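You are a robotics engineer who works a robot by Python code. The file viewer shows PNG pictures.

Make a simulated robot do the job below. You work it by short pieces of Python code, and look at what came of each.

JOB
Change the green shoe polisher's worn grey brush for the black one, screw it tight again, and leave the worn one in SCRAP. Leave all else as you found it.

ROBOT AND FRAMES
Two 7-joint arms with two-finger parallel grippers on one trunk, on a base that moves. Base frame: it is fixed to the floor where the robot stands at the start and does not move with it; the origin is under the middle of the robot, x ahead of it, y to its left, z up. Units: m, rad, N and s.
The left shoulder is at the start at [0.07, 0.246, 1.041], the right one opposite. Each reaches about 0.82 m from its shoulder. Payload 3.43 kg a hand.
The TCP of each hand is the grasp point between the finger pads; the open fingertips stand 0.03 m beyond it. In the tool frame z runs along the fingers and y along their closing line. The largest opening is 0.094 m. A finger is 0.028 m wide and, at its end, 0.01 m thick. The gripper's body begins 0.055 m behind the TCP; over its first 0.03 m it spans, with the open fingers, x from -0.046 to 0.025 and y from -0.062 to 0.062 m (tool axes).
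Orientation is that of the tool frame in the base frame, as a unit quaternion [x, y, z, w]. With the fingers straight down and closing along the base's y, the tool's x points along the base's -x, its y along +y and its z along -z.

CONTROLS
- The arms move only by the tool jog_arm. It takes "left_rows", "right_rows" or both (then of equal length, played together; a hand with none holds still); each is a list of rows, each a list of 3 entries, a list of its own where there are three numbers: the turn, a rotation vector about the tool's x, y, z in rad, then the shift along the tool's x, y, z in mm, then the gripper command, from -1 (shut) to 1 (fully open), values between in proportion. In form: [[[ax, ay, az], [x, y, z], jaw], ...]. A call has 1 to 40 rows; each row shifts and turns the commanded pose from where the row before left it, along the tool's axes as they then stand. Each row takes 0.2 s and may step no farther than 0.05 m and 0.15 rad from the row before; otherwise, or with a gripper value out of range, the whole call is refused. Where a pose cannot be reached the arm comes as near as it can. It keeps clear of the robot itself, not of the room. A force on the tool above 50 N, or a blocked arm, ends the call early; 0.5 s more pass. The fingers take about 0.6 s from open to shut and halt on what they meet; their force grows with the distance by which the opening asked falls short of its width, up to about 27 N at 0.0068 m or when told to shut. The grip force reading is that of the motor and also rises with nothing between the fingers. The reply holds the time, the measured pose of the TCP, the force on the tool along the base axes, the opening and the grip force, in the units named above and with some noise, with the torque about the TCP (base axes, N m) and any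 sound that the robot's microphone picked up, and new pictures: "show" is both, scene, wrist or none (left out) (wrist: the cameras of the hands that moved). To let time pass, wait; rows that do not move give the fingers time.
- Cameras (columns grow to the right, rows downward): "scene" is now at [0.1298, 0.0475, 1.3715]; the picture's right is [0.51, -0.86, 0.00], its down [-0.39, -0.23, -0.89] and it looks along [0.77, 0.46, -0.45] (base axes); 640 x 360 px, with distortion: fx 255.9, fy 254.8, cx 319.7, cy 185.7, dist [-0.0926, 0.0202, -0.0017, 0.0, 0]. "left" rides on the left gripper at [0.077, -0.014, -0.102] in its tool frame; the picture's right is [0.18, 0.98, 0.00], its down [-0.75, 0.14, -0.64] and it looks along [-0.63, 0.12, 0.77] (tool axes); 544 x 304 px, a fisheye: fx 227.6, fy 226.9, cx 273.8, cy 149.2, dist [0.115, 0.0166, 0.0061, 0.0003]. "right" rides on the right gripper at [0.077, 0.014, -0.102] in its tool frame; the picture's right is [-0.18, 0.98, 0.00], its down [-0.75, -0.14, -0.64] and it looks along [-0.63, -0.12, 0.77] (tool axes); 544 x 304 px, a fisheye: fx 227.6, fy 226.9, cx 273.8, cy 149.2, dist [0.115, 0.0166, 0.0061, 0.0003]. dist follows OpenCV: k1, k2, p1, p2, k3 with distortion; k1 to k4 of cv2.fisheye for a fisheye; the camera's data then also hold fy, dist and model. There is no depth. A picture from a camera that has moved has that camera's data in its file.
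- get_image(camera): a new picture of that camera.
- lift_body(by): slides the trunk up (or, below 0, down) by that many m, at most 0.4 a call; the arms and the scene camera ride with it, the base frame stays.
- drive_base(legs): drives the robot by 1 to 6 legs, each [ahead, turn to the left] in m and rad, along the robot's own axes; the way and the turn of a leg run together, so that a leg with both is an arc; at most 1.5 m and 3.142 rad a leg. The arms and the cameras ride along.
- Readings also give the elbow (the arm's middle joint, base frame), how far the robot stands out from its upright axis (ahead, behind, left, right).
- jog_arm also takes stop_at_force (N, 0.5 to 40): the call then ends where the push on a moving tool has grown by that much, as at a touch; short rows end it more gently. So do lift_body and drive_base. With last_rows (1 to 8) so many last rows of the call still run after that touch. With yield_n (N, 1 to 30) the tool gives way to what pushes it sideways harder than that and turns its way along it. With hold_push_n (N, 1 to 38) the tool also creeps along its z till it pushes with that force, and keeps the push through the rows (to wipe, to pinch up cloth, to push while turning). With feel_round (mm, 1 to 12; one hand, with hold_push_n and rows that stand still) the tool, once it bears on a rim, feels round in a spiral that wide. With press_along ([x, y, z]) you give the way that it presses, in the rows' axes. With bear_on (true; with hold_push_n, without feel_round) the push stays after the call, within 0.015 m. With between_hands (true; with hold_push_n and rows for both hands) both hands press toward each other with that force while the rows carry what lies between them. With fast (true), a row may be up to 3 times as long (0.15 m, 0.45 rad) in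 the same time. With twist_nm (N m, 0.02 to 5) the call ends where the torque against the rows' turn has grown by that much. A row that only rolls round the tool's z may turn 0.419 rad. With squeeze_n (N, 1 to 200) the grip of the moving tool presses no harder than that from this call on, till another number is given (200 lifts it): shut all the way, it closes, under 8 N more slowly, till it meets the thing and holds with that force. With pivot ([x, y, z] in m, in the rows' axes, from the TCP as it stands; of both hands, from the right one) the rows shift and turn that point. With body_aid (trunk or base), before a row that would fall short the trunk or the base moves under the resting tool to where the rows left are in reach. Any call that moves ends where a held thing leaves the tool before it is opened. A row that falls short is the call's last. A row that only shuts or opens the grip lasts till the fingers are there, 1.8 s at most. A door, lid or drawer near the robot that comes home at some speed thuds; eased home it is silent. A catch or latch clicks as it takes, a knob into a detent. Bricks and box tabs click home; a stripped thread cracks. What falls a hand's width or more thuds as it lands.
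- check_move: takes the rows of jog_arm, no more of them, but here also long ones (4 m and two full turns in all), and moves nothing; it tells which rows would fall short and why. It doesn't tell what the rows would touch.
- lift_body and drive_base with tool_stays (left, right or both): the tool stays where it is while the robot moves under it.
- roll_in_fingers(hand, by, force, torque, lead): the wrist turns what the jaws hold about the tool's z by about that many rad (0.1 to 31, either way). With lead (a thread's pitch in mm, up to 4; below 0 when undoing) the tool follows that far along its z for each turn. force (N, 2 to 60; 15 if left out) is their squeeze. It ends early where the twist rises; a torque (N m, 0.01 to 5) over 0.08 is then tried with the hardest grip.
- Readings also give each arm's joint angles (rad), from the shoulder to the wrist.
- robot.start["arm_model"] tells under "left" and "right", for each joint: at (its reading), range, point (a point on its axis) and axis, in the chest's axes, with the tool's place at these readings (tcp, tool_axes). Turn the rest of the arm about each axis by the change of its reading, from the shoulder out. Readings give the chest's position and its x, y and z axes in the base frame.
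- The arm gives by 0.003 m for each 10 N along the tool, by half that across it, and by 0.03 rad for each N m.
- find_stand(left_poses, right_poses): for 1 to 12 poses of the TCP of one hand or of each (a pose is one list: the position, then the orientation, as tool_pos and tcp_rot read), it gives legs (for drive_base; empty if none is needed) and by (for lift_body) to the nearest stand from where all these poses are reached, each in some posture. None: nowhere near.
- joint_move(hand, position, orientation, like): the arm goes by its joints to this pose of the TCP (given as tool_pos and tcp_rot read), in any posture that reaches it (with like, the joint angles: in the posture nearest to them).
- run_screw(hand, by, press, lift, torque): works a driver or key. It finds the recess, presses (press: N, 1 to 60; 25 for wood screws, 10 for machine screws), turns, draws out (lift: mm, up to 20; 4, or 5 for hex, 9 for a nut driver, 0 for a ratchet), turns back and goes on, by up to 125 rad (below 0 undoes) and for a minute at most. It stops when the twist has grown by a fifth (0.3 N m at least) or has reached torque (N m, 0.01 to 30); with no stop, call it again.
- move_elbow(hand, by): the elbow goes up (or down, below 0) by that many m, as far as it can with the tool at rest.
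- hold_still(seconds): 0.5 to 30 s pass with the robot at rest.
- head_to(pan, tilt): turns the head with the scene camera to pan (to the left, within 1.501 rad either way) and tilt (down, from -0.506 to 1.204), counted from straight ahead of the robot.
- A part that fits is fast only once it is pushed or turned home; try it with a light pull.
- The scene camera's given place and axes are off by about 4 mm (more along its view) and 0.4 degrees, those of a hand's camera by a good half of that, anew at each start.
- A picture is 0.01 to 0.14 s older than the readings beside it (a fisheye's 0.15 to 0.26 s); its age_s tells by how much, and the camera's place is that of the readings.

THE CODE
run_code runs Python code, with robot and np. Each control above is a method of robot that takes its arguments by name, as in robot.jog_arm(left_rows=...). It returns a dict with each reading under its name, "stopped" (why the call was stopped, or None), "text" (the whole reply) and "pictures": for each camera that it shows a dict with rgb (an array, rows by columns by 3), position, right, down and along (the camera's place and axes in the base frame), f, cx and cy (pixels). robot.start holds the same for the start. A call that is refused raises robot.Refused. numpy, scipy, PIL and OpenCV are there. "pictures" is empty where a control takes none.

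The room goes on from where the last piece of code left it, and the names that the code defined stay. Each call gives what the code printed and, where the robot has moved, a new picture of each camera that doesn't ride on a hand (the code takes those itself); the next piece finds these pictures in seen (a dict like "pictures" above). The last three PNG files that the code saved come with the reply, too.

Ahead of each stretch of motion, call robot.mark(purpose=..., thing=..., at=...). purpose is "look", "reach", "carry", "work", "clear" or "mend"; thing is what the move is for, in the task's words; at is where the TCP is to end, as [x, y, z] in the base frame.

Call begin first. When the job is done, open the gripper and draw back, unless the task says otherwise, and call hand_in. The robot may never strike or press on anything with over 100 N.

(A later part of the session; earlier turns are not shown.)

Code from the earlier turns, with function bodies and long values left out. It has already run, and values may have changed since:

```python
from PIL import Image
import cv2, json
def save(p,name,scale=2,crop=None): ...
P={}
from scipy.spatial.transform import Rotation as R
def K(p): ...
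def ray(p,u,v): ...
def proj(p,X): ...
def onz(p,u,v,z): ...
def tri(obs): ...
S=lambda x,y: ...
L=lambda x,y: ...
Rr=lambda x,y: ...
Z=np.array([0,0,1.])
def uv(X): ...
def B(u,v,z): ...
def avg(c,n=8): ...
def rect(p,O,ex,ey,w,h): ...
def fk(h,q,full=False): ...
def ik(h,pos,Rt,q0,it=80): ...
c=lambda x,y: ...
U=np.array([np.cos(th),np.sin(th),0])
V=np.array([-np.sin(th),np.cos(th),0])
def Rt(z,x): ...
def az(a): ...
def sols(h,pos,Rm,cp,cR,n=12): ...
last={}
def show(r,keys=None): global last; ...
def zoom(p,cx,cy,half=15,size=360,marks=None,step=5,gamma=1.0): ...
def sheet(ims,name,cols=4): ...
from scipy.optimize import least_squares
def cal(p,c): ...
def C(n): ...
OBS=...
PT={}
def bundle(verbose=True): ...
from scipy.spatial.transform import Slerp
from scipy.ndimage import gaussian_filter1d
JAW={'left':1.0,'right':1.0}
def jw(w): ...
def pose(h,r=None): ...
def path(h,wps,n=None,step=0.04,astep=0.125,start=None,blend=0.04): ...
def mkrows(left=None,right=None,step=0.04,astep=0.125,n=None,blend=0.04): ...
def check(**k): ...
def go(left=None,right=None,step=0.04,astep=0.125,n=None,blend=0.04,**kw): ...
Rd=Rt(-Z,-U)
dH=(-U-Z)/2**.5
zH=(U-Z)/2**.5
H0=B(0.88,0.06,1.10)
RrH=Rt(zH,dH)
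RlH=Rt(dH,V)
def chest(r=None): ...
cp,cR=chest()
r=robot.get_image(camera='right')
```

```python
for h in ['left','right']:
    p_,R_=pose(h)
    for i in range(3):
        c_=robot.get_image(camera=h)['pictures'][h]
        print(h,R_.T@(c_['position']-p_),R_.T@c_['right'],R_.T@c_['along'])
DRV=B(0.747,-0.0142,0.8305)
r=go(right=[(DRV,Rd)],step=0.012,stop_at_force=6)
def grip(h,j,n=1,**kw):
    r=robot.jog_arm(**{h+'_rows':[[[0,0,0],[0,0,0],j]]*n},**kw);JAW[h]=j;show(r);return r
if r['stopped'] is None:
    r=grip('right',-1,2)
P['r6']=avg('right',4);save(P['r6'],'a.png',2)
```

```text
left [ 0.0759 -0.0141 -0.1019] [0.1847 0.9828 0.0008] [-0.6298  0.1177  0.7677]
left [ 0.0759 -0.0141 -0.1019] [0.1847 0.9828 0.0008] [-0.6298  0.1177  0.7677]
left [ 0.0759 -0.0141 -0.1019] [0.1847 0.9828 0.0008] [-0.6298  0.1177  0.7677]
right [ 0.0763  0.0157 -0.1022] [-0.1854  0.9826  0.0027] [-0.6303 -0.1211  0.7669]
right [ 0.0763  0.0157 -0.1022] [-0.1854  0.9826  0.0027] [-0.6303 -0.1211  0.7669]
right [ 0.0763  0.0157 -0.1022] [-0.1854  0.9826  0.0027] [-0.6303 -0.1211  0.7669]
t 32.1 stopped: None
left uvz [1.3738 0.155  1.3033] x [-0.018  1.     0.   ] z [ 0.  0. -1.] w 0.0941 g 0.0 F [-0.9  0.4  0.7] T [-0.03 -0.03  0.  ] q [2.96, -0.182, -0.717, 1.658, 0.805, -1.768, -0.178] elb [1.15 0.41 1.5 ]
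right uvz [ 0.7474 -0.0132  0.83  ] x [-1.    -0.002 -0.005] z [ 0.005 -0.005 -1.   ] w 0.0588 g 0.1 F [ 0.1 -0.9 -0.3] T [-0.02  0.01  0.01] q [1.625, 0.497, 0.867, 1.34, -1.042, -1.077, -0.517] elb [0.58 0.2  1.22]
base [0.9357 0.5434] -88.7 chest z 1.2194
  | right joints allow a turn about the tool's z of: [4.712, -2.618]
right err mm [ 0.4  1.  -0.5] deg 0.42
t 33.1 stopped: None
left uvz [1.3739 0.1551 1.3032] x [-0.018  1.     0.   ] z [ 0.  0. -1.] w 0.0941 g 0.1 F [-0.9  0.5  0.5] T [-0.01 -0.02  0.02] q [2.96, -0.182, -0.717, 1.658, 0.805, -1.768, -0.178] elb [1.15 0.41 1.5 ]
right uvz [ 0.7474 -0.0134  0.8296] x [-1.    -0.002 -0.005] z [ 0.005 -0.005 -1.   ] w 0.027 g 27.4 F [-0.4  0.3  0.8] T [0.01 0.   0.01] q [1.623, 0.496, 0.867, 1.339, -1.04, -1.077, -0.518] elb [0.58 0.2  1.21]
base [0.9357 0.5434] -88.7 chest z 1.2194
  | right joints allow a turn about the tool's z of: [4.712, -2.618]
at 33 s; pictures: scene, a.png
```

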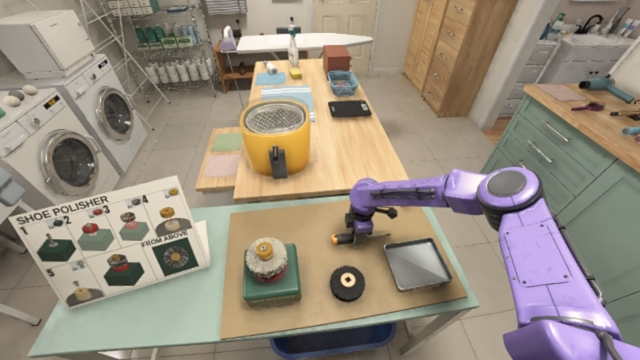

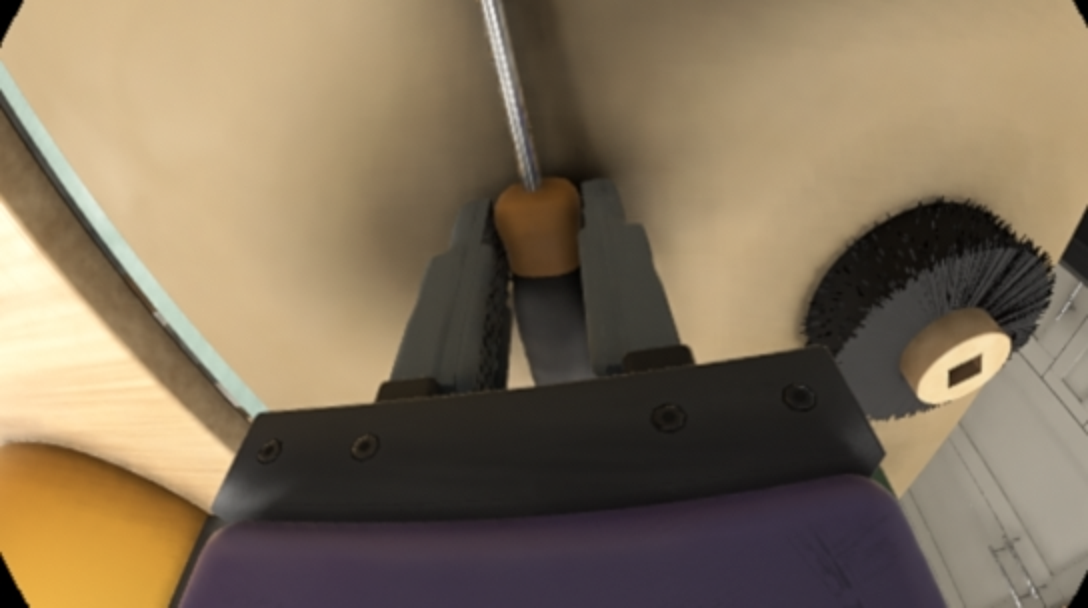

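```python
DRVP=pose('right')
OBS['black'].append(('r6',482.0,185.0))
A=H0+0.0196*zH
robot.mark(purpose='carry',thing='screwdriver',at=H0.tolist())
mv=dict(right=[(B(0.755,-0.008,0.93),Rd),(H0,RrH)],left=[(A-dH*0.135,RlH,jw(.06))])
check(**mv)
r=go(**mv,blend=0.08)
P['r7']=avg('right',4);P['l7']=avg('left',4);P['s7']=avg('scene',6)
def both(a,b,name='a.png',s=2): Image.fromarray(cv2.resize(np.vstack([P[a]['rgb'],P[b]['rgb']]),None,fx=s,fy=s,interpolation=cv2.INTER_CUBIC)).save(name)
both('l7','r7');save(P['s7'],'b.png',6,(230,110,430,270))
```

```text
13 rows
every row is in reach
t 36.4 stopped: None
left uvz [0.9905 0.0576 1.1824] x [0.003 1.    0.002] z [-0.706  0.003 -0.708] w 0.0601 g 0.0 F [-0.   0.4 -0.4] T [-0.02 -0.    0.03] q [2.78, -0.154, 0.086, 1.789, 1.403, -1.349, -0.038] elb [1.14 0.35 1.48]
right uvz [0.8813 0.0588 1.1003] x [-0.71   0.003 -0.704] z [ 0.704 -0.008 -0.71 ] w 0.027 g 26.9 F [-0.6 -0.1 -0.7] T [-0.    0.04  0.  ] q [1.895, 0.89, 1.236, 1.894, -0.588, -0.962, -0.59] elb [0.49 0.27 1.28]
base [0.9357 0.5434] -88.7 chest z 1.221
  | left joints allow a turn about the tool's z of: [2.967, -2.967]
  | right joints allow a turn about the tool's z of: [4.712, -2.967]
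left err mm [ 1.2 -2.4  0.8] deg 0.2
right err mm [ 1.3 -1.2  0.3] deg 0.54
at 36 s; pictures: scene, a.png, b.png
```

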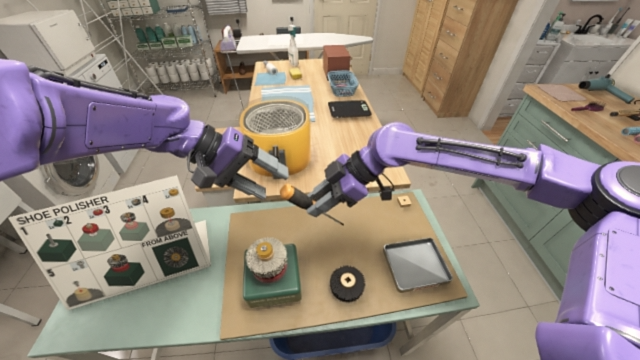

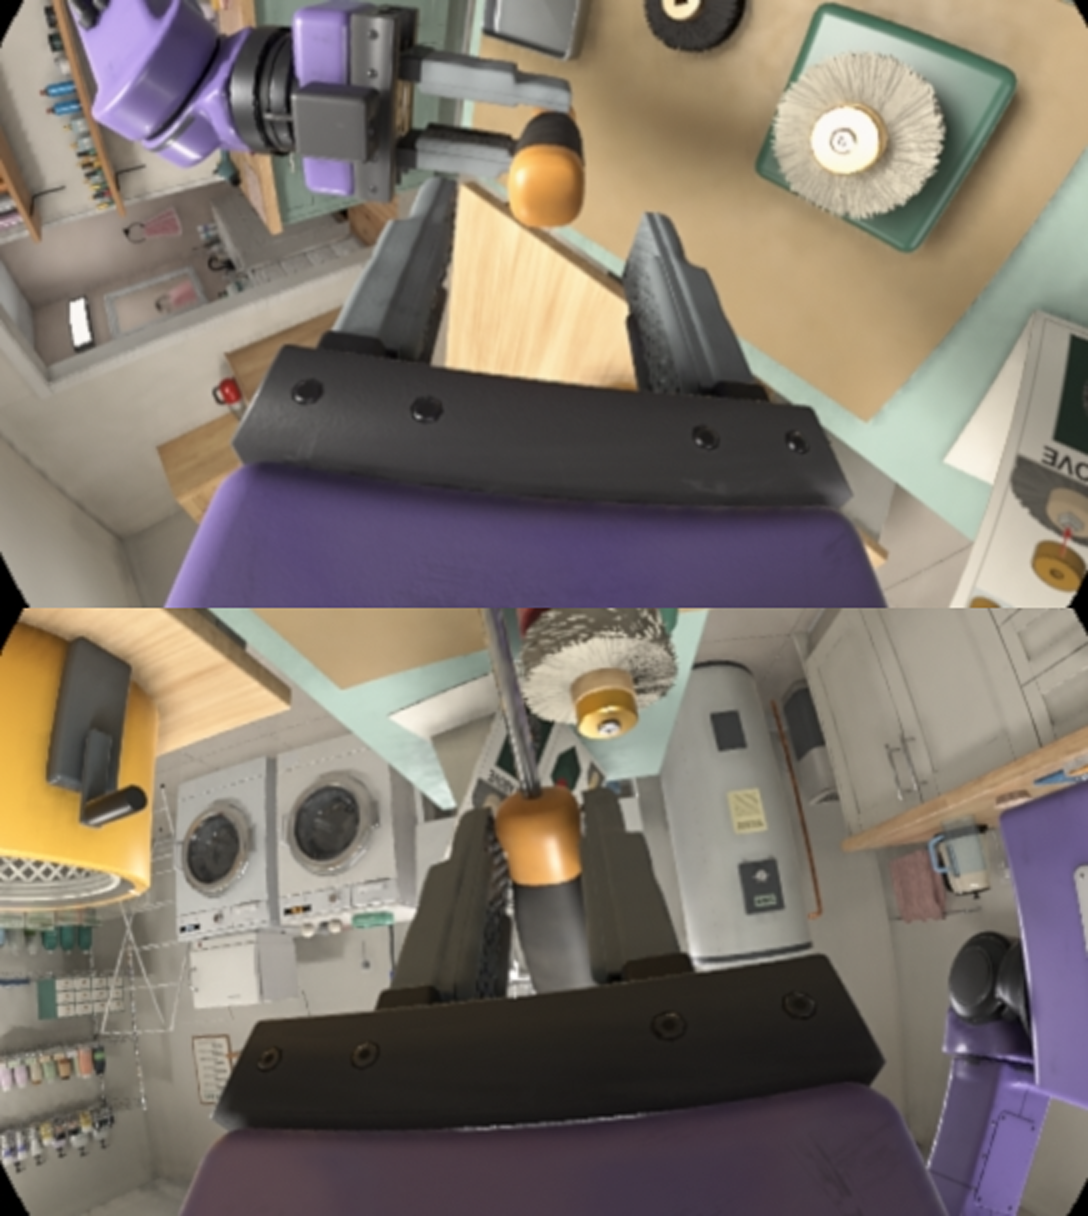

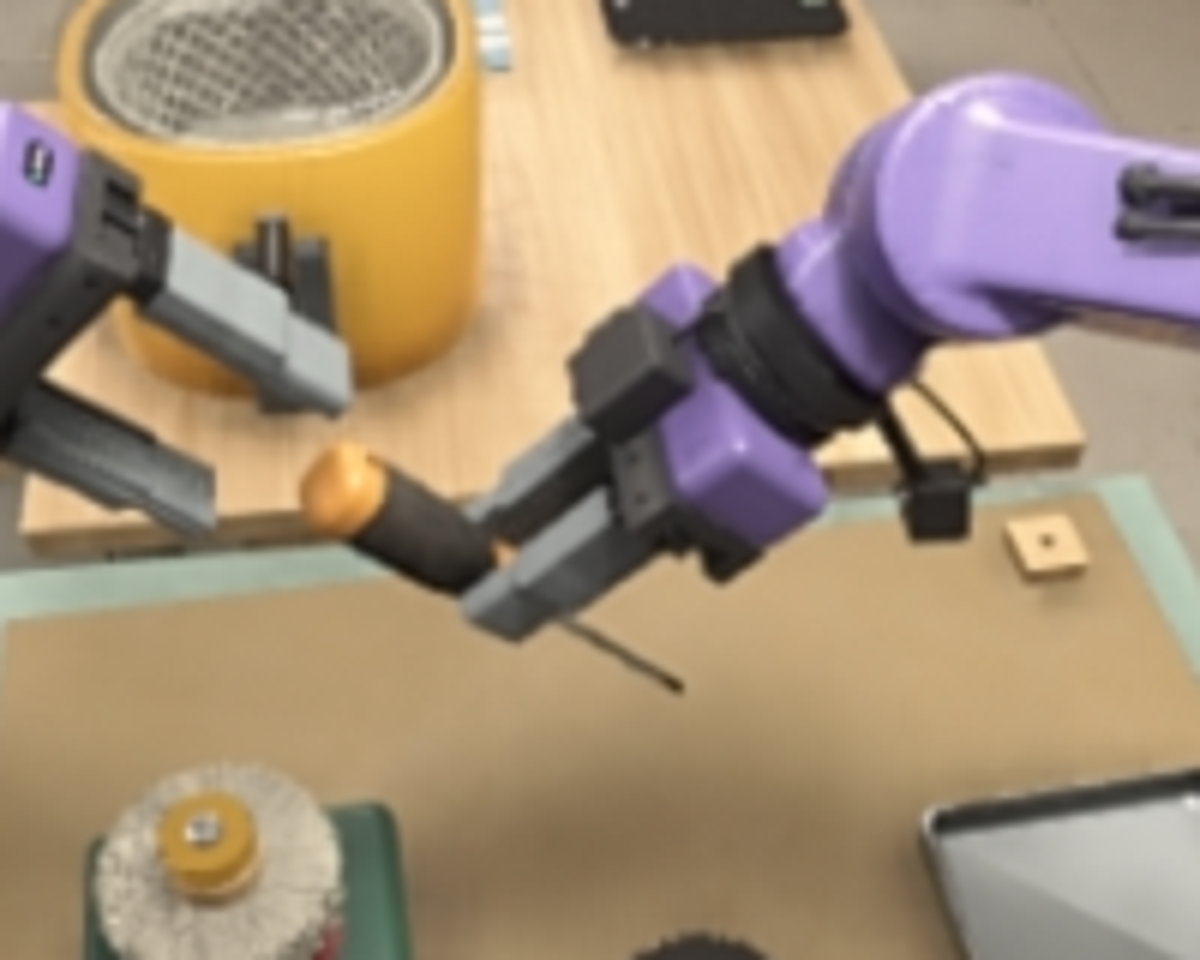

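```python
def camR(h):
    s=1 if h=='left' else -1
    r_=np.array([0.1847*s,0.9828,0]);a=np.array([-0.6305,0.1185*s,0.7671]);a/=np.linalg.norm(a);r_-=a*(r_@a);r_/=np.linalg.norm(r_)
    return np.stack([r_,np.cross(a,r_),a],1),np.array([0.0768,-0.0144*s,-0.1018])
def toolof(p,h):
    M,o=camR(h);Rm=R.from_matrix(np.stack([p['right'],p['down'],p['along']],1)@M.T).as_matrix()
    return p['position']-Rm@o,Rm
for n,h in [('l7','left'),('r7','right')]:
    p_,R_=toolof(P[n],h);print(h,uv(p_),uv(R_[:,0]),uv(R_[:,2]))
pR,RR=toolof(P['r7'],'right')
axis=[pR+RR@[x,0,0.0196+0.03*x] for x in [-0.084,-0.07,-0.053,-0.02,0.02,0.04,0.06,0.08,0.1,0.12]]
sheet([zoom(P['l7'],421,70,22,450,gamma=2),zoom(P['r7'],303,55,22,450),zoom(P['l7'],272,85,35,450,proj(C('l7'),axis),10),zoom(P['s7'],312,205,40,450,proj(C('s7'),axis),10),zoom(P['r7'],258,65,70,450,proj(C('r7'),axis),20),zoom(P['r6'],480,182,30,450)],'a.png',3)
```

```text
left [0.9889 0.0579 1.1824] [0.0004 1.     0.0019] [-0.7059  0.0017 -0.7083]
right [0.8808 0.059  1.1003] [-0.7091  0.0014 -0.7051] [ 0.7051 -0.0056 -0.7091]
at 36 s; pictures: a.png
```

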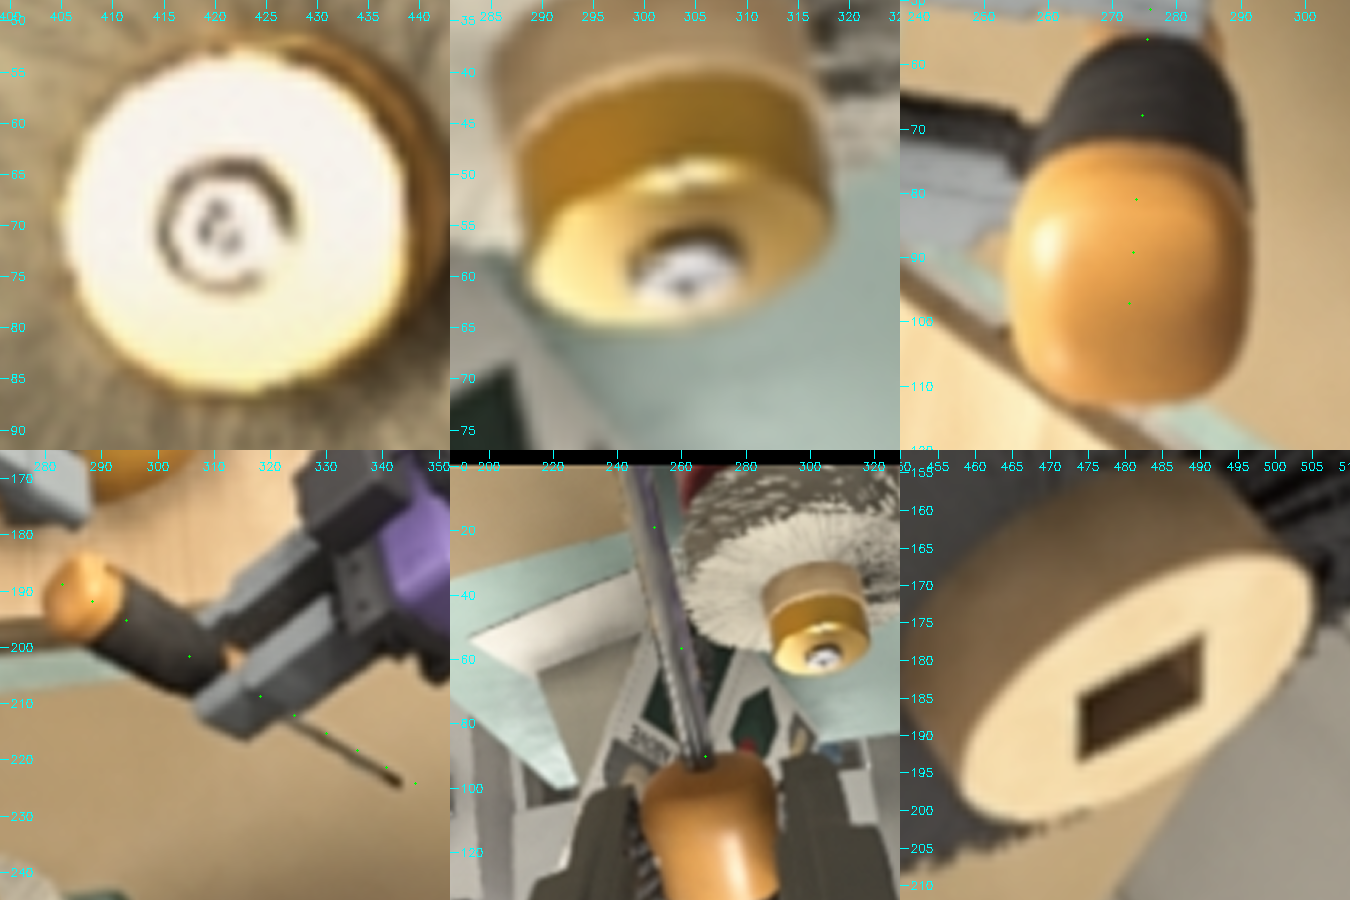

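```python
OBS['screw']+= [('l7',420.6,70.4),('r7',304.2,60.9)]
bundle()
G=pR+RR@[-0.053,0,0.018];RG=Rt(RR@[1,0,0.03],RR[:,1])
robot.mark(purpose='reach',thing='screwdriver',at=G.tolist())
r=go(left=[(G,RG,jw(.05))],step=0.02)
P['l8']=avg('left',3);P['s8']=avg('scene',4)
p_,R_=toolof(P['l8'],'left');print(RG.T@(p_-G),R.from_matrix(RG.T@R_).as_rotvec())
save(P['l8'],'a.png',2);save(P['s8'],'b.png',6,(230,110,430,270))
```

```text
s [ 0.4 -0.6 -2.8 -3.2  6.7  0.2] [2.4 2.3 2.9 3.4 3.2 3.8]
l [-0.3  1.9 -3.7 -1.9 -0.9 -2.2] [1.5 1.  1.1 2.9 2.3 1.8]
r [ 0.2  1.   0.5 -3.3 -0.4 -2.1] [1.1 1.5 1.6 2.6 2.2 2.5]
screw [1.0164 0.092  0.9911] [0.8 1.  1.3] [('s4', [-0.3, -0.1]), ('l4', [-0.2, -0.0]), ('r4', [-0.1, 0.1]), ('l7', [0.1, 0.0]), ('r7', [0.0, -0.2])]
black [0.8075 0.132  0.8421] [0.9 1.2 2. ] [('s4', [0.2, -0.4]), ('l4', [0.1, 0.4]), ('r4', [0.1, -0.3]), ('r5', [0.5, 1.0]), ('r6', [-0.1, -1.1])]
block [ 0.533  -0.1484  0.8159] [2.4 3.3 4.3] [('s4', [0.1, -0.0]), ('l4', [-0.0, -0.0]), ('r4', [0.1, -0.0])]
tip [ 0.6269 -0.018   0.8031] [1.9 2.1 3.7] [('s4', [-0.0, 0.1]), ('l4', [-0.1, -0.1]), ('r4', [0.1, 0.2])]
hole [ 0.8154 -0.0168  0.829 ] [0.9 1.  2.2] [('s4', [0.2, 0.4]), ('l4', [0.1, -0.2]), ('r4', [-0.2, 0.0]), ('r5', [-0.3, 0.3])]
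t 38.3 stopped: None
left uvz [0.9299 0.0581 1.1247] x [0.001 1.    0.   ] z [-0.689  0.001 -0.725] w 0.051 g 0.1 F [ 0.3  0.1 -0.4] T [ 0.01 -0.04  0.  ] q [2.655, -0.169, 0.25, 1.772, 1.321, -1.079, -0.115] elb [1.13 0.32 1.46]
right uvz [0.8808 0.0587 1.1002] x [-0.71   0.004 -0.704] z [ 0.704 -0.006 -0.71 ] w 0.027 g 27.3 F [ 0.2 -0.5 -1.3] T [0.03 0.01 0.02] q [1.895, 0.89, 1.234, 1.894, -0.59, -0.96, -0.59] elb [0.49 0.27 1.28]
base [0.9357 0.5434] -88.7 chest z 1.2212
  | left joints allow a turn about the tool's z of: [4.538, -3.142]
left err mm [-1.1 -0.7 -0.2] deg 0.31
[-0.0002 -0.0012  0.0022] [ 0.0017 -0.0002 -0.002 ]
at 38 s; pictures: scene, a.png, b.png
```

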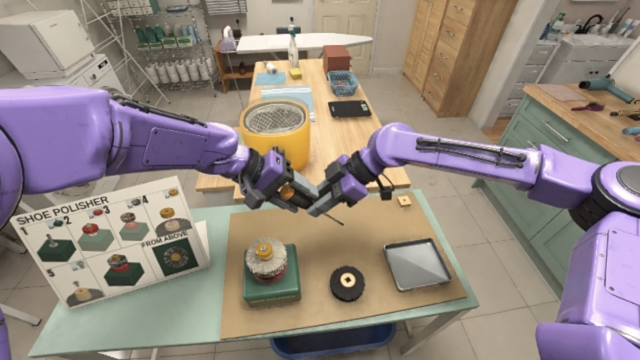

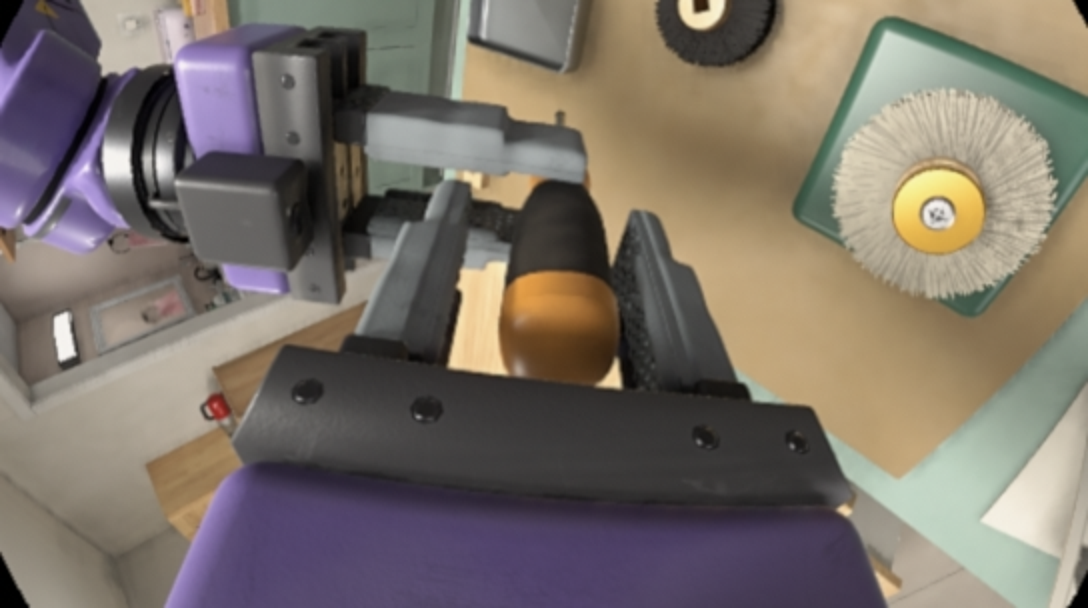

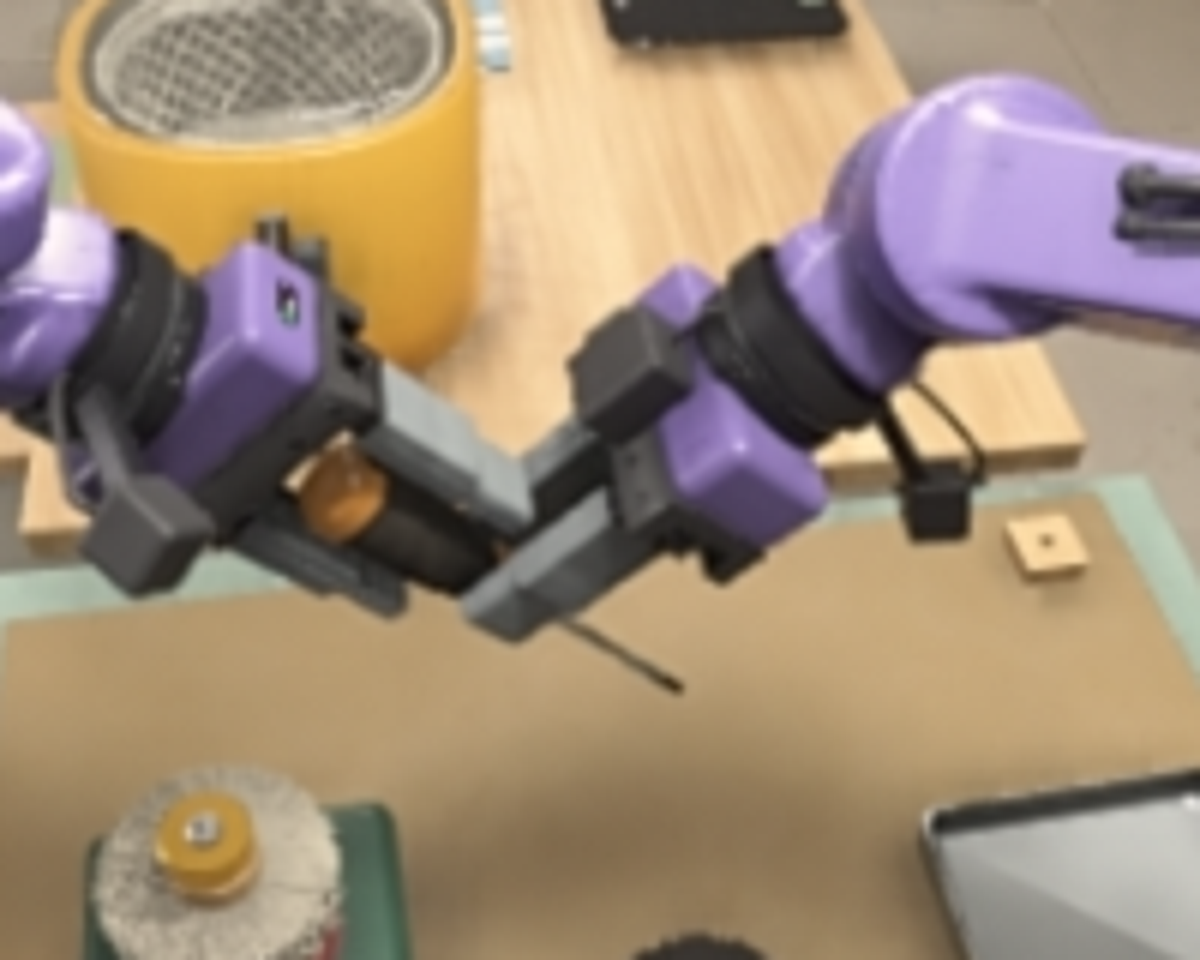

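```python
r=robot.jog_arm(left_rows=[[[0,0,0],[0,1.2,0],jw(.04)],[[0,0,0],[0,0,0],-1],[[0,0,0],[0,0,0],-1]]);JAW['left']=-1;show(r)
HAND=dict(left=pose('left'),right=pose('right'))
if r['left_grip_force']>20 and r['left_gripper_width']>0.024:
    robot.mark(purpose='clear',thing='screwdriver',at=pose('right')[0].tolist())
    r=grip('right',jw(.06))
P['l9']=avg('left',4);P['s9']=avg('scene',4);P['r9']=avg('right',4)
both('l9','r9');save(P['s9'],'b.png',6,(230,110,430,270))
```

```text
t 39.1 stopped: None
left uvz [0.933  0.0583 1.1228] x [ 0.003  1.    -0.004] z [-0.684 -0.001 -0.73 ] w 0.0308 g 26.6 F [ 2.9 -2.   0.2] T [-0.01 -0.07  0.  ] q [2.656, -0.173, 0.248, 1.777, 1.319, -1.07, -0.122] elb [1.13 0.32 1.46]
right uvz [0.8807 0.0594 1.1009] x [-0.708  0.001 -0.706] z [ 0.706 -0.005 -0.708] w 0.0269 g 27.6 F [-3.2  1.8  1.3] T [-0.01 -0.09  0.08] q [1.895, 0.894, 1.236, 1.894, -0.585, -0.963, -0.593] elb [0.49 0.27 1.28]
base [0.9357 0.5434] -88.7 chest z 1.2212
  | left joints allow a turn about the tool's z of: [4.538, -3.142]
t 39.7 stopped: None
left uvz [0.9312 0.0589 1.1229] x [ 0.003  1.    -0.005] z [-0.685 -0.002 -0.729] w 0.0308 g 26.4 F [0.5 0.1 0.2] T [ 0.01 -0.04 -0.01] q [2.658, -0.173, 0.251, 1.777, 1.319, -1.072, -0.12] elb [1.13 0.32 1.46]
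right uvz [0.8804 0.0586 1.0999] x [-0.707  0.002 -0.707] z [ 0.707 -0.004 -0.707] w 0.0598 g 0.0 F [ 0.1 -0.2  0.7] T [-0.02 -0.    0.04] q [1.89, 0.89, 1.237, 1.89, -0.586, -0.96, -0.597] elb [0.49 0.27 1.28]
base [0.9357 0.5434] -88.7 chest z 1.2212
  | right joints allow a turn about the tool's z of: [4.712, -2.967]
at 40 s; pictures: scene, a.png, b.png
```

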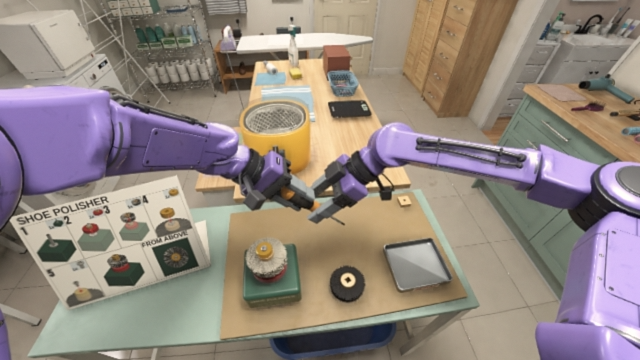

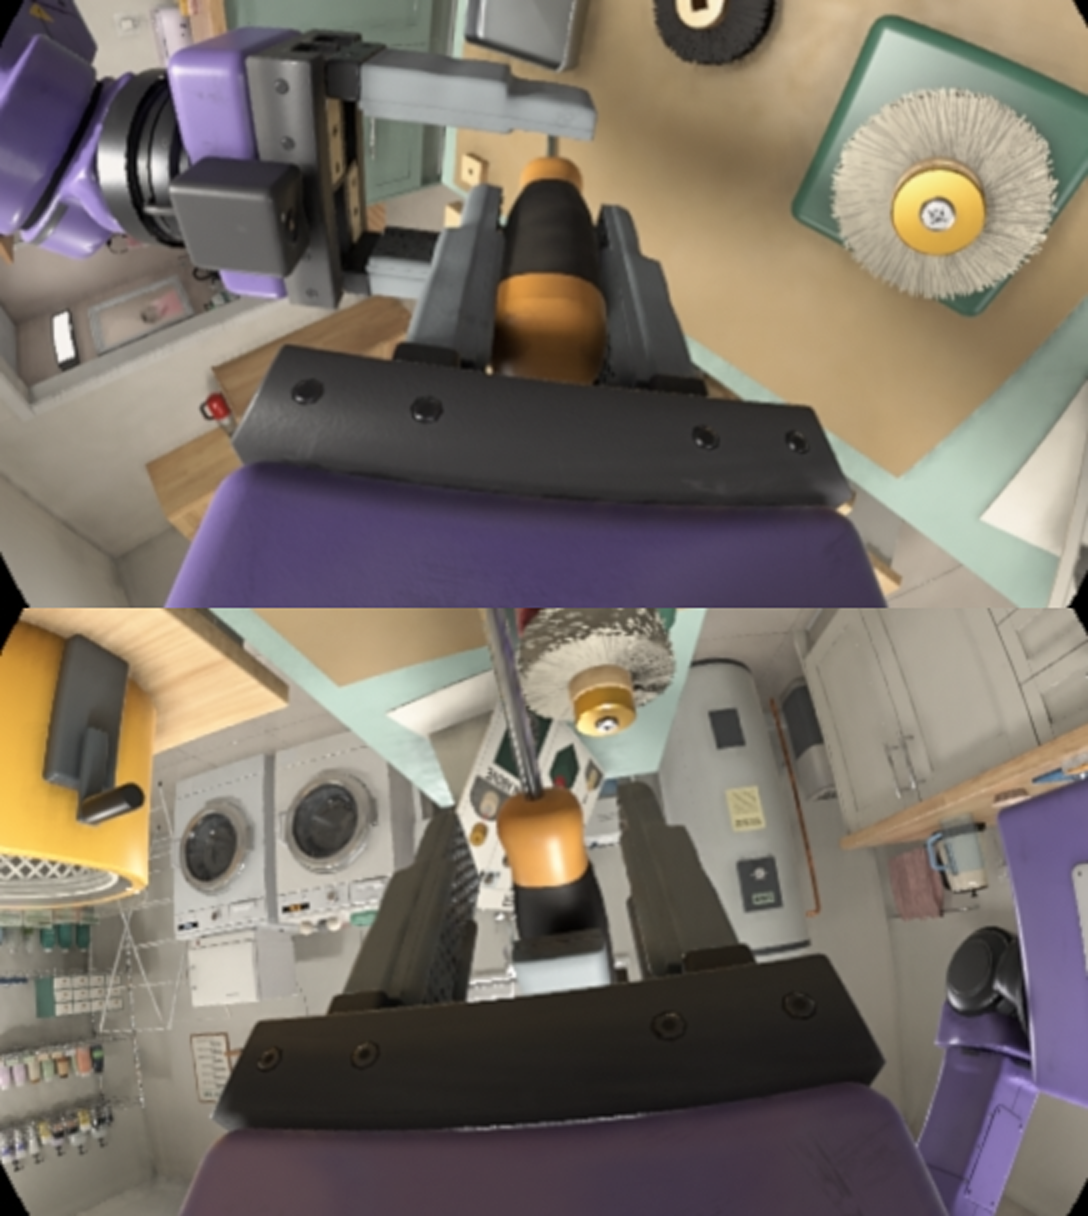

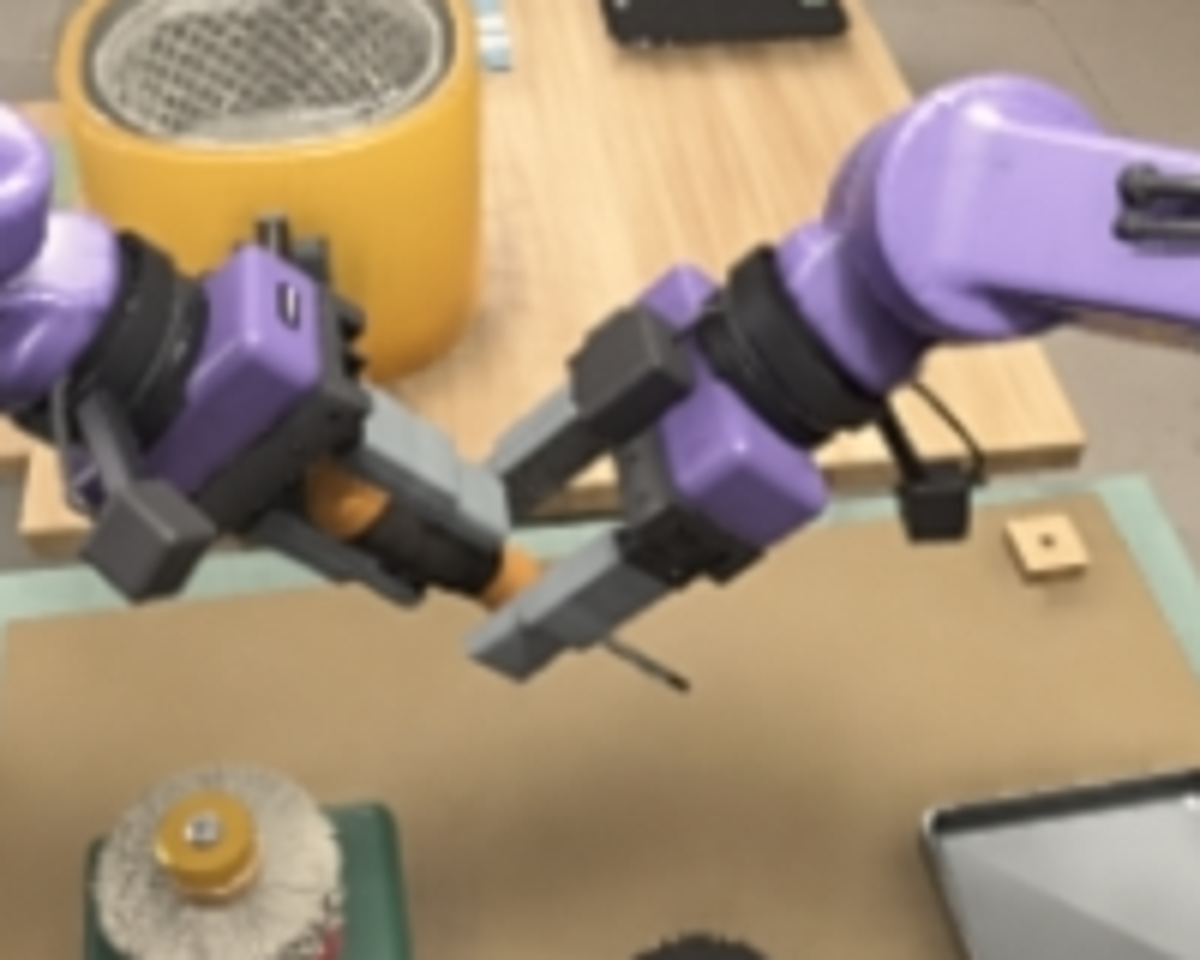

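```python
HAND=dict(left=pose('left'),right=pose('right'))
OBS['screw']+=[('l9',468.2,107.0)]
bundle(False);SC=PT['screw'].copy();print(uv(SC))
LT=0.173
RS=Rt(-Z,V)
Rmid=Slerp([0,1],R.from_matrix([pose('left')[1],RS]))(0.55).as_matrix()
robot.mark(purpose='carry',thing='screwdriver',at=(SC+Z*(LT+0.007)).tolist())
mv=dict(left=[(B(0.985,0.066,1.18),Rmid),(SC+Z*(LT+0.014),RS)])
check(**mv)
r=go(**mv,step=0.025,astep=0.1,blend=0.1)
P['l10']=avg('left',6);P['s10']=avg('scene',6);P['r10']=avg('right',6)
def views(X,names,half=20,marks=None,name='a.png',size=450,cols=3,gamma=1.0):
    ims=[]
    for n in names:
        c_=proj(C(n),X)[0]
        ims.append(zoom(P[n],round(c_[0]),round(c_[1]),half,size,None if marks is None else proj(C(n),marks),5 if half<=25 else 10,gamma))
    sheet(ims,name,cols)
p_,R_=toolof(P['l10'],'left');tip=p_+R_[:,2]*LT;print(uv(tip))
views(SC+Z*0.005,['l10','r10','s10'],20,[SC,tip])
both('l10','r10','b.png')
```

```text
[1.0165 0.0919 0.9917]
9 rows
every row is in reach
t 42.2 stopped: None
left uvz [1.0166 0.0922 1.1786] x [-0.007  1.    -0.003] z [-0.008 -0.003 -1.   ] w 0.0307 g 26.0 F [-0.6 -0.7 -1.2] T [-0.01 -0.03  0.03] q [2.909, -0.183, 0.358, 1.749, 0.469, -1.306, 0.695] elb [1.12 0.39 1.49]
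right uvz [0.8804 0.0587 1.0998] x [-0.707  0.004 -0.707] z [ 0.707 -0.005 -0.707] w 0.0598 g 0.0 F [0.4 0.5 0.4] T [ 0.01 -0.    0.02] q [1.892, 0.89, 1.236, 1.89, -0.586, -0.962, -0.595] elb [0.49 0.27 1.28]
base [0.9357 0.5434] -88.7 chest z 1.221
  | left joints allow a turn about the tool's z of: [5.411, -0.524]
left err mm [ 0.1  0.3 -0.1] deg 0.6
[1.0156 0.0909 1.0051]
at 42 s; pictures: scene, a.png, b.png
```

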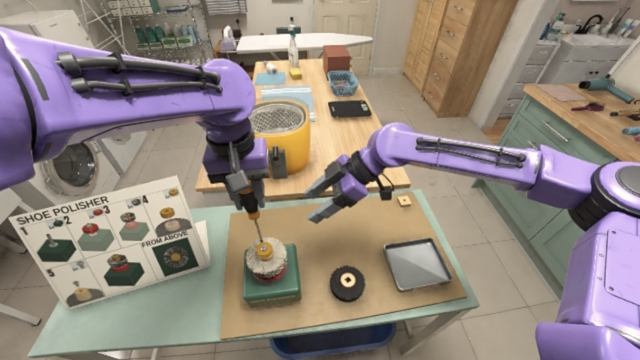

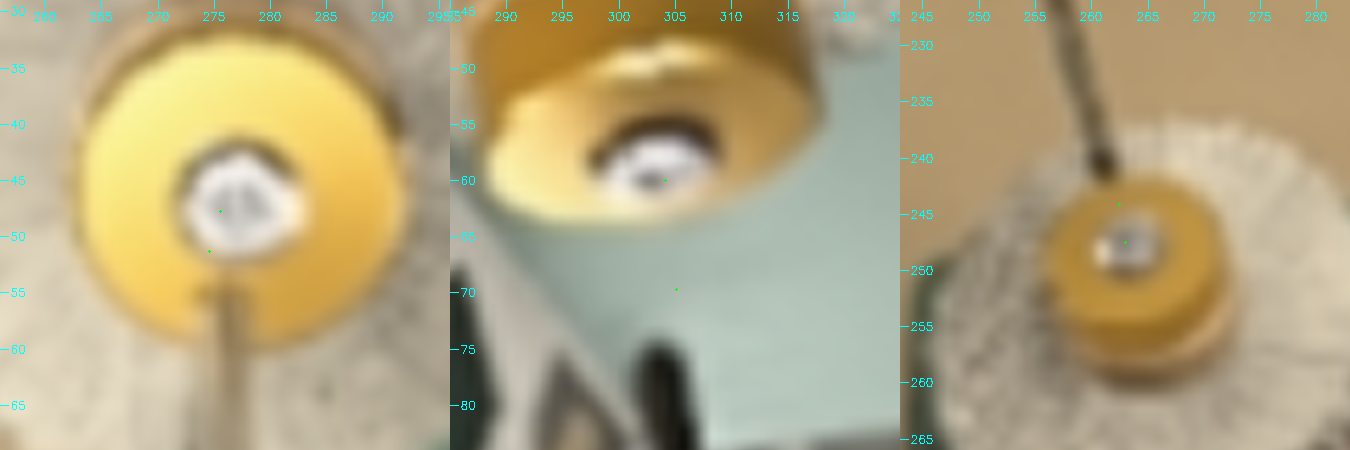

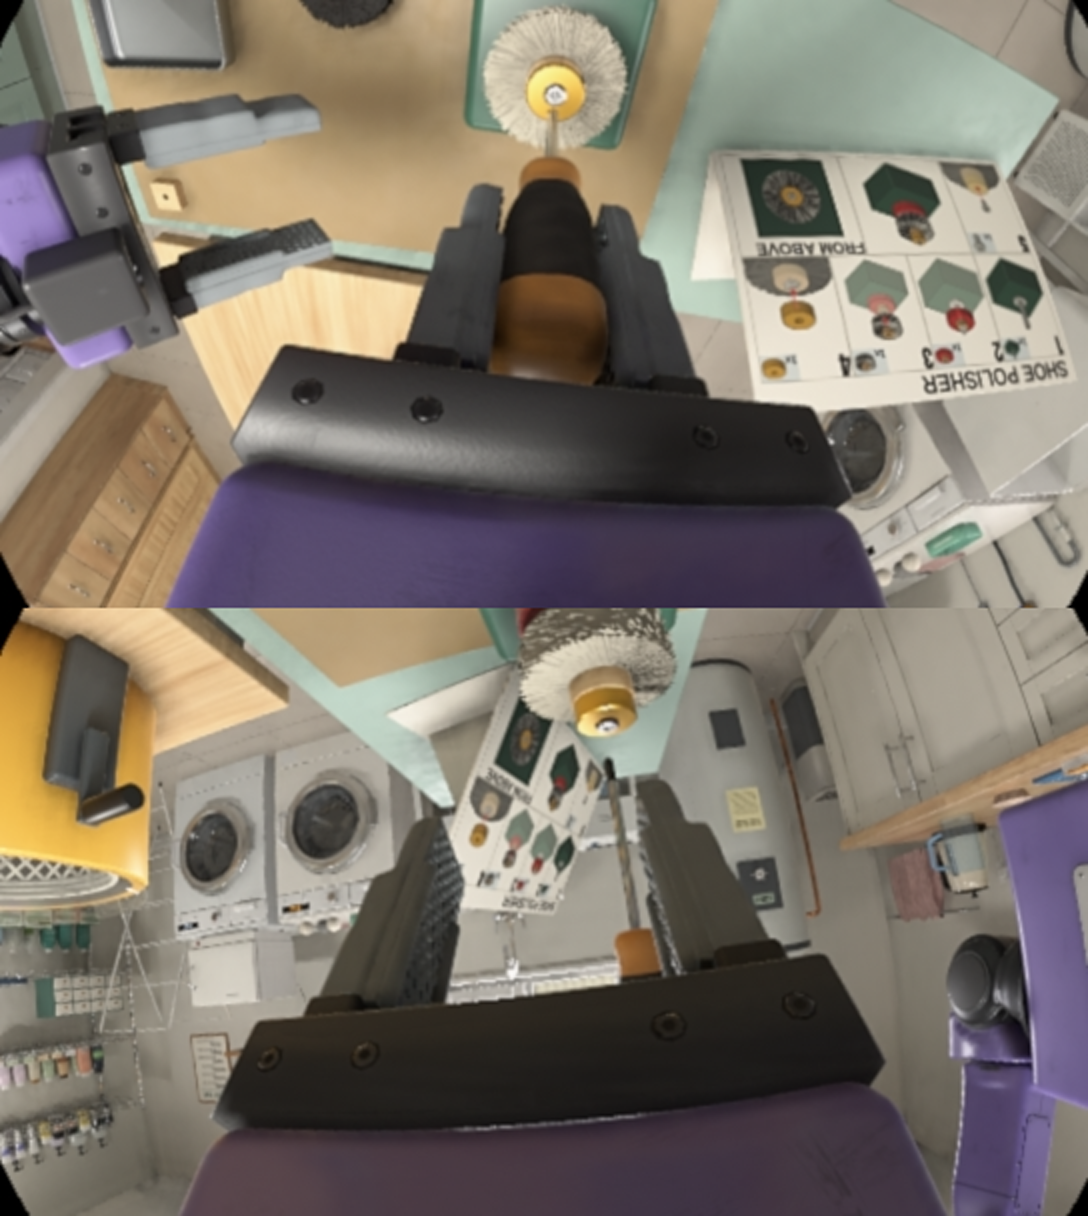

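```python
def rel(obs,X0):
    # obs: (name, ref px, other px) ; X0 = place of ref
    def f(d): return np.concatenate([(proj(C(n),X0+d)[0]-proj(C(n),X0)[0])-(np.array(b)-a) for n,a,b in obs])
    s=least_squares(f,np.zeros(3),x_scale=1e-3);print('rel mm',(uv(s.x)*1000).round(1),'res',s.fun.round(2));return s.x
d=rel([('l10',(277.3,47.0),(276.6,52.8)),('r10',(303.0,59.9),(303.5,74.0)),('s10',(263.4,247.4),(261.6,242.6))],SC)
for a in [-1.0,-1.7,-2.2,3.2]:
    print(a,robot.check_move(left_rows=[[[0,0,a/8],[0,0,0],-1]]*8)['text'])
views(SC+Z*0.01,['l10','r10'],10,None,size=500,cols=2)
```

```text
rel mm [ 0.  -2.2 18.5] res [ 0.27  0.1   0.1  -0.04  0.52 -0.13]
-1.0 every row is in reach
-1.7 every row is in reach
-2.2 every row is in reach
3.2 every row is in reach
at 42 s; pictures: scene, a.png
```

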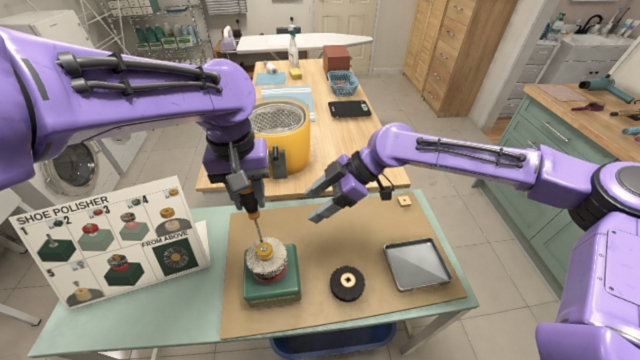

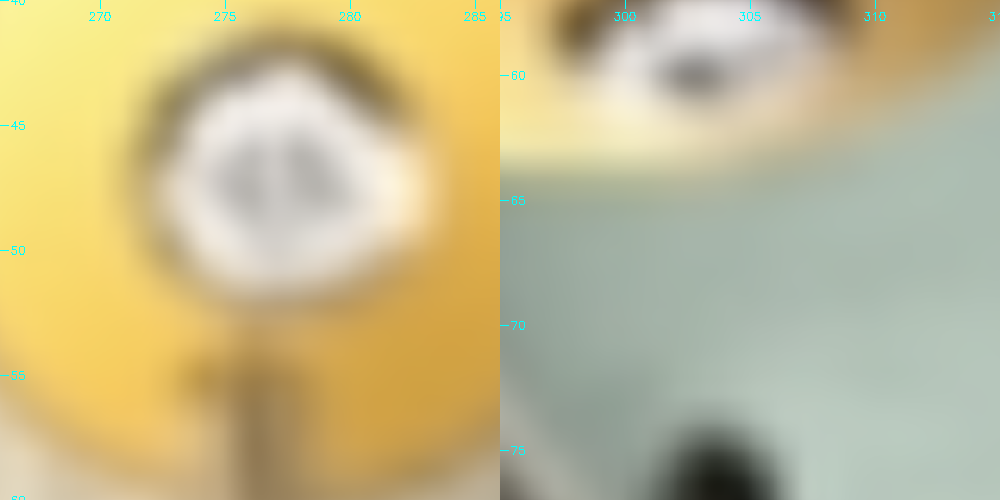

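```python
LT=0.170
p_,R_=pose('left');tip=p_+R_[:,2]*LT
r=go(left=[(tip-d+Z*(0.006+LT),RS)],step=0.008)
def snap(i,cams='lrs',n=6):
    for c_ in cams: P[f'{c_}{i}']=avg({'l':'left','r':'right','s':'scene'}[c_],n)
snap(11)
views(SC+Z*0.005,['l11','r11','s11'],15)
```

```text
t 43.4 stopped: None
left uvz [1.0167 0.0954 1.1667] x [ 0.005  1.    -0.002] z [ 0.001 -0.002 -1.   ] w 0.0306 g 26.2 F [ 0.2 -0.4 -1.3] T [-0.01  0.04 -0.04] q [2.869, -0.103, 0.429, 1.775, 0.325, -1.267, 0.778] elb [1.14 0.38 1.49]
right uvz [0.8805 0.0588 1.0999] x [-0.707  0.004 -0.707] z [ 0.707 -0.005 -0.707] w 0.0598 g 0.0 F [0.5 0.3 0.2] T [-0.04  0.01  0.  ] q [1.892, 0.89, 1.237, 1.89, -0.585, -0.962, -0.595] elb [0.49 0.27 1.28]
base [0.9357 0.5434] -88.7 chest z 1.2206
  | left joints allow a turn about the tool's z of: [5.411, -0.873]
left err mm [1.4 1.4 0.6] deg 0.31
at 43 s; pictures: scene, a.png
```

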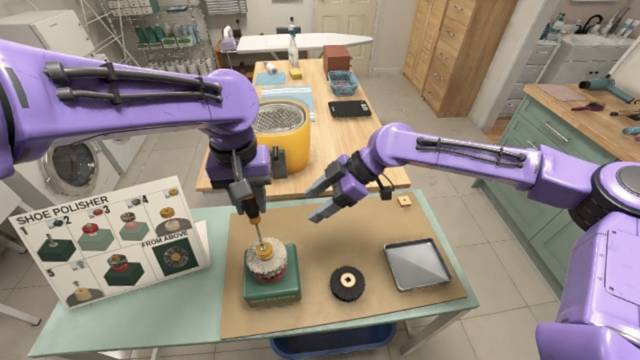

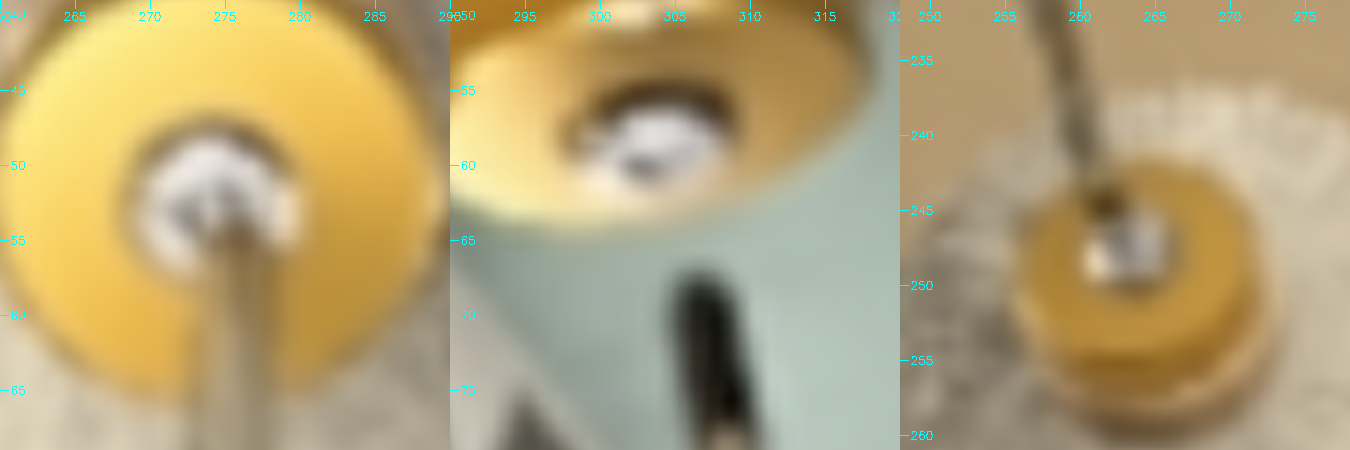

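```python
d=rel([('l11',(274.2,52.9),(276.6,53.0)),('r11',(303.4,59.7),(306.4,66.6)),('s11',(263.4,247.4),(262.0,246.0))],SC)
def nudge(h,dp,n=1,rot=(0,0,0),**kw):
    R_=pose(h)[1]
    r=robot.jog_arm(**{h+'_rows':[[(R_.T@np.array(rot)/n).tolist(),(R_.T@dp*1000/n).tolist(),JAW[h]]]*n},**kw);show(r);return r
r=nudge('left',-d+Z*0.0055,2)
snap(12)
views(SC+Z*0.005,['l12','r12','s12'],15)
for i in (10,11,12):
    p_,R_=toolof(P[f'l{i}'],'left');print(uv(p_+R_[:,2]*LT),uv(R_[:,2]))
```

```text
rel mm [2.2 2.5 8.7] res [-0.17  0.35  0.15 -0.01 -0.17  0.49]
t 44.2 stopped: None
left uvz [1.0148 0.0928 1.1634] x [ 0.005  1.    -0.002] z [ 0.001 -0.002 -1.   ] w 0.0306 g 25.7 F [ 0.   0.8 -1.1] T [ 0.05 -0.    0.05] q [2.855, -0.11, 0.428, 1.765, 0.323, -1.26, 0.777] elb [1.14 0.37 1.49]
right uvz [0.8803 0.0587 1.0999] x [-0.707  0.003 -0.707] z [ 0.707 -0.007 -0.707] w 0.0598 g 0.0 F [ 0.2 -0.3 -0.5] T [-0.02 -0.01  0.03] q [1.892, 0.89, 1.237, 1.89, -0.585, -0.962, -0.595] elb [0.49 0.27 1.28]
base [0.9357 0.5434] -88.7 chest z 1.2206
  | left joints allow a turn about the tool's z of: [5.411, -0.873]
[1.0156 0.0909 1.0081] [-0.008  -0.0032 -1.    ]
[1.0161 0.0941 0.9971] [ 0.0038 -0.003  -1.    ]
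[1.0145 0.0911 0.9948] [ 0.0012 -0.0028 -1.    ]
at 44 s; pictures: scene, a.png
```

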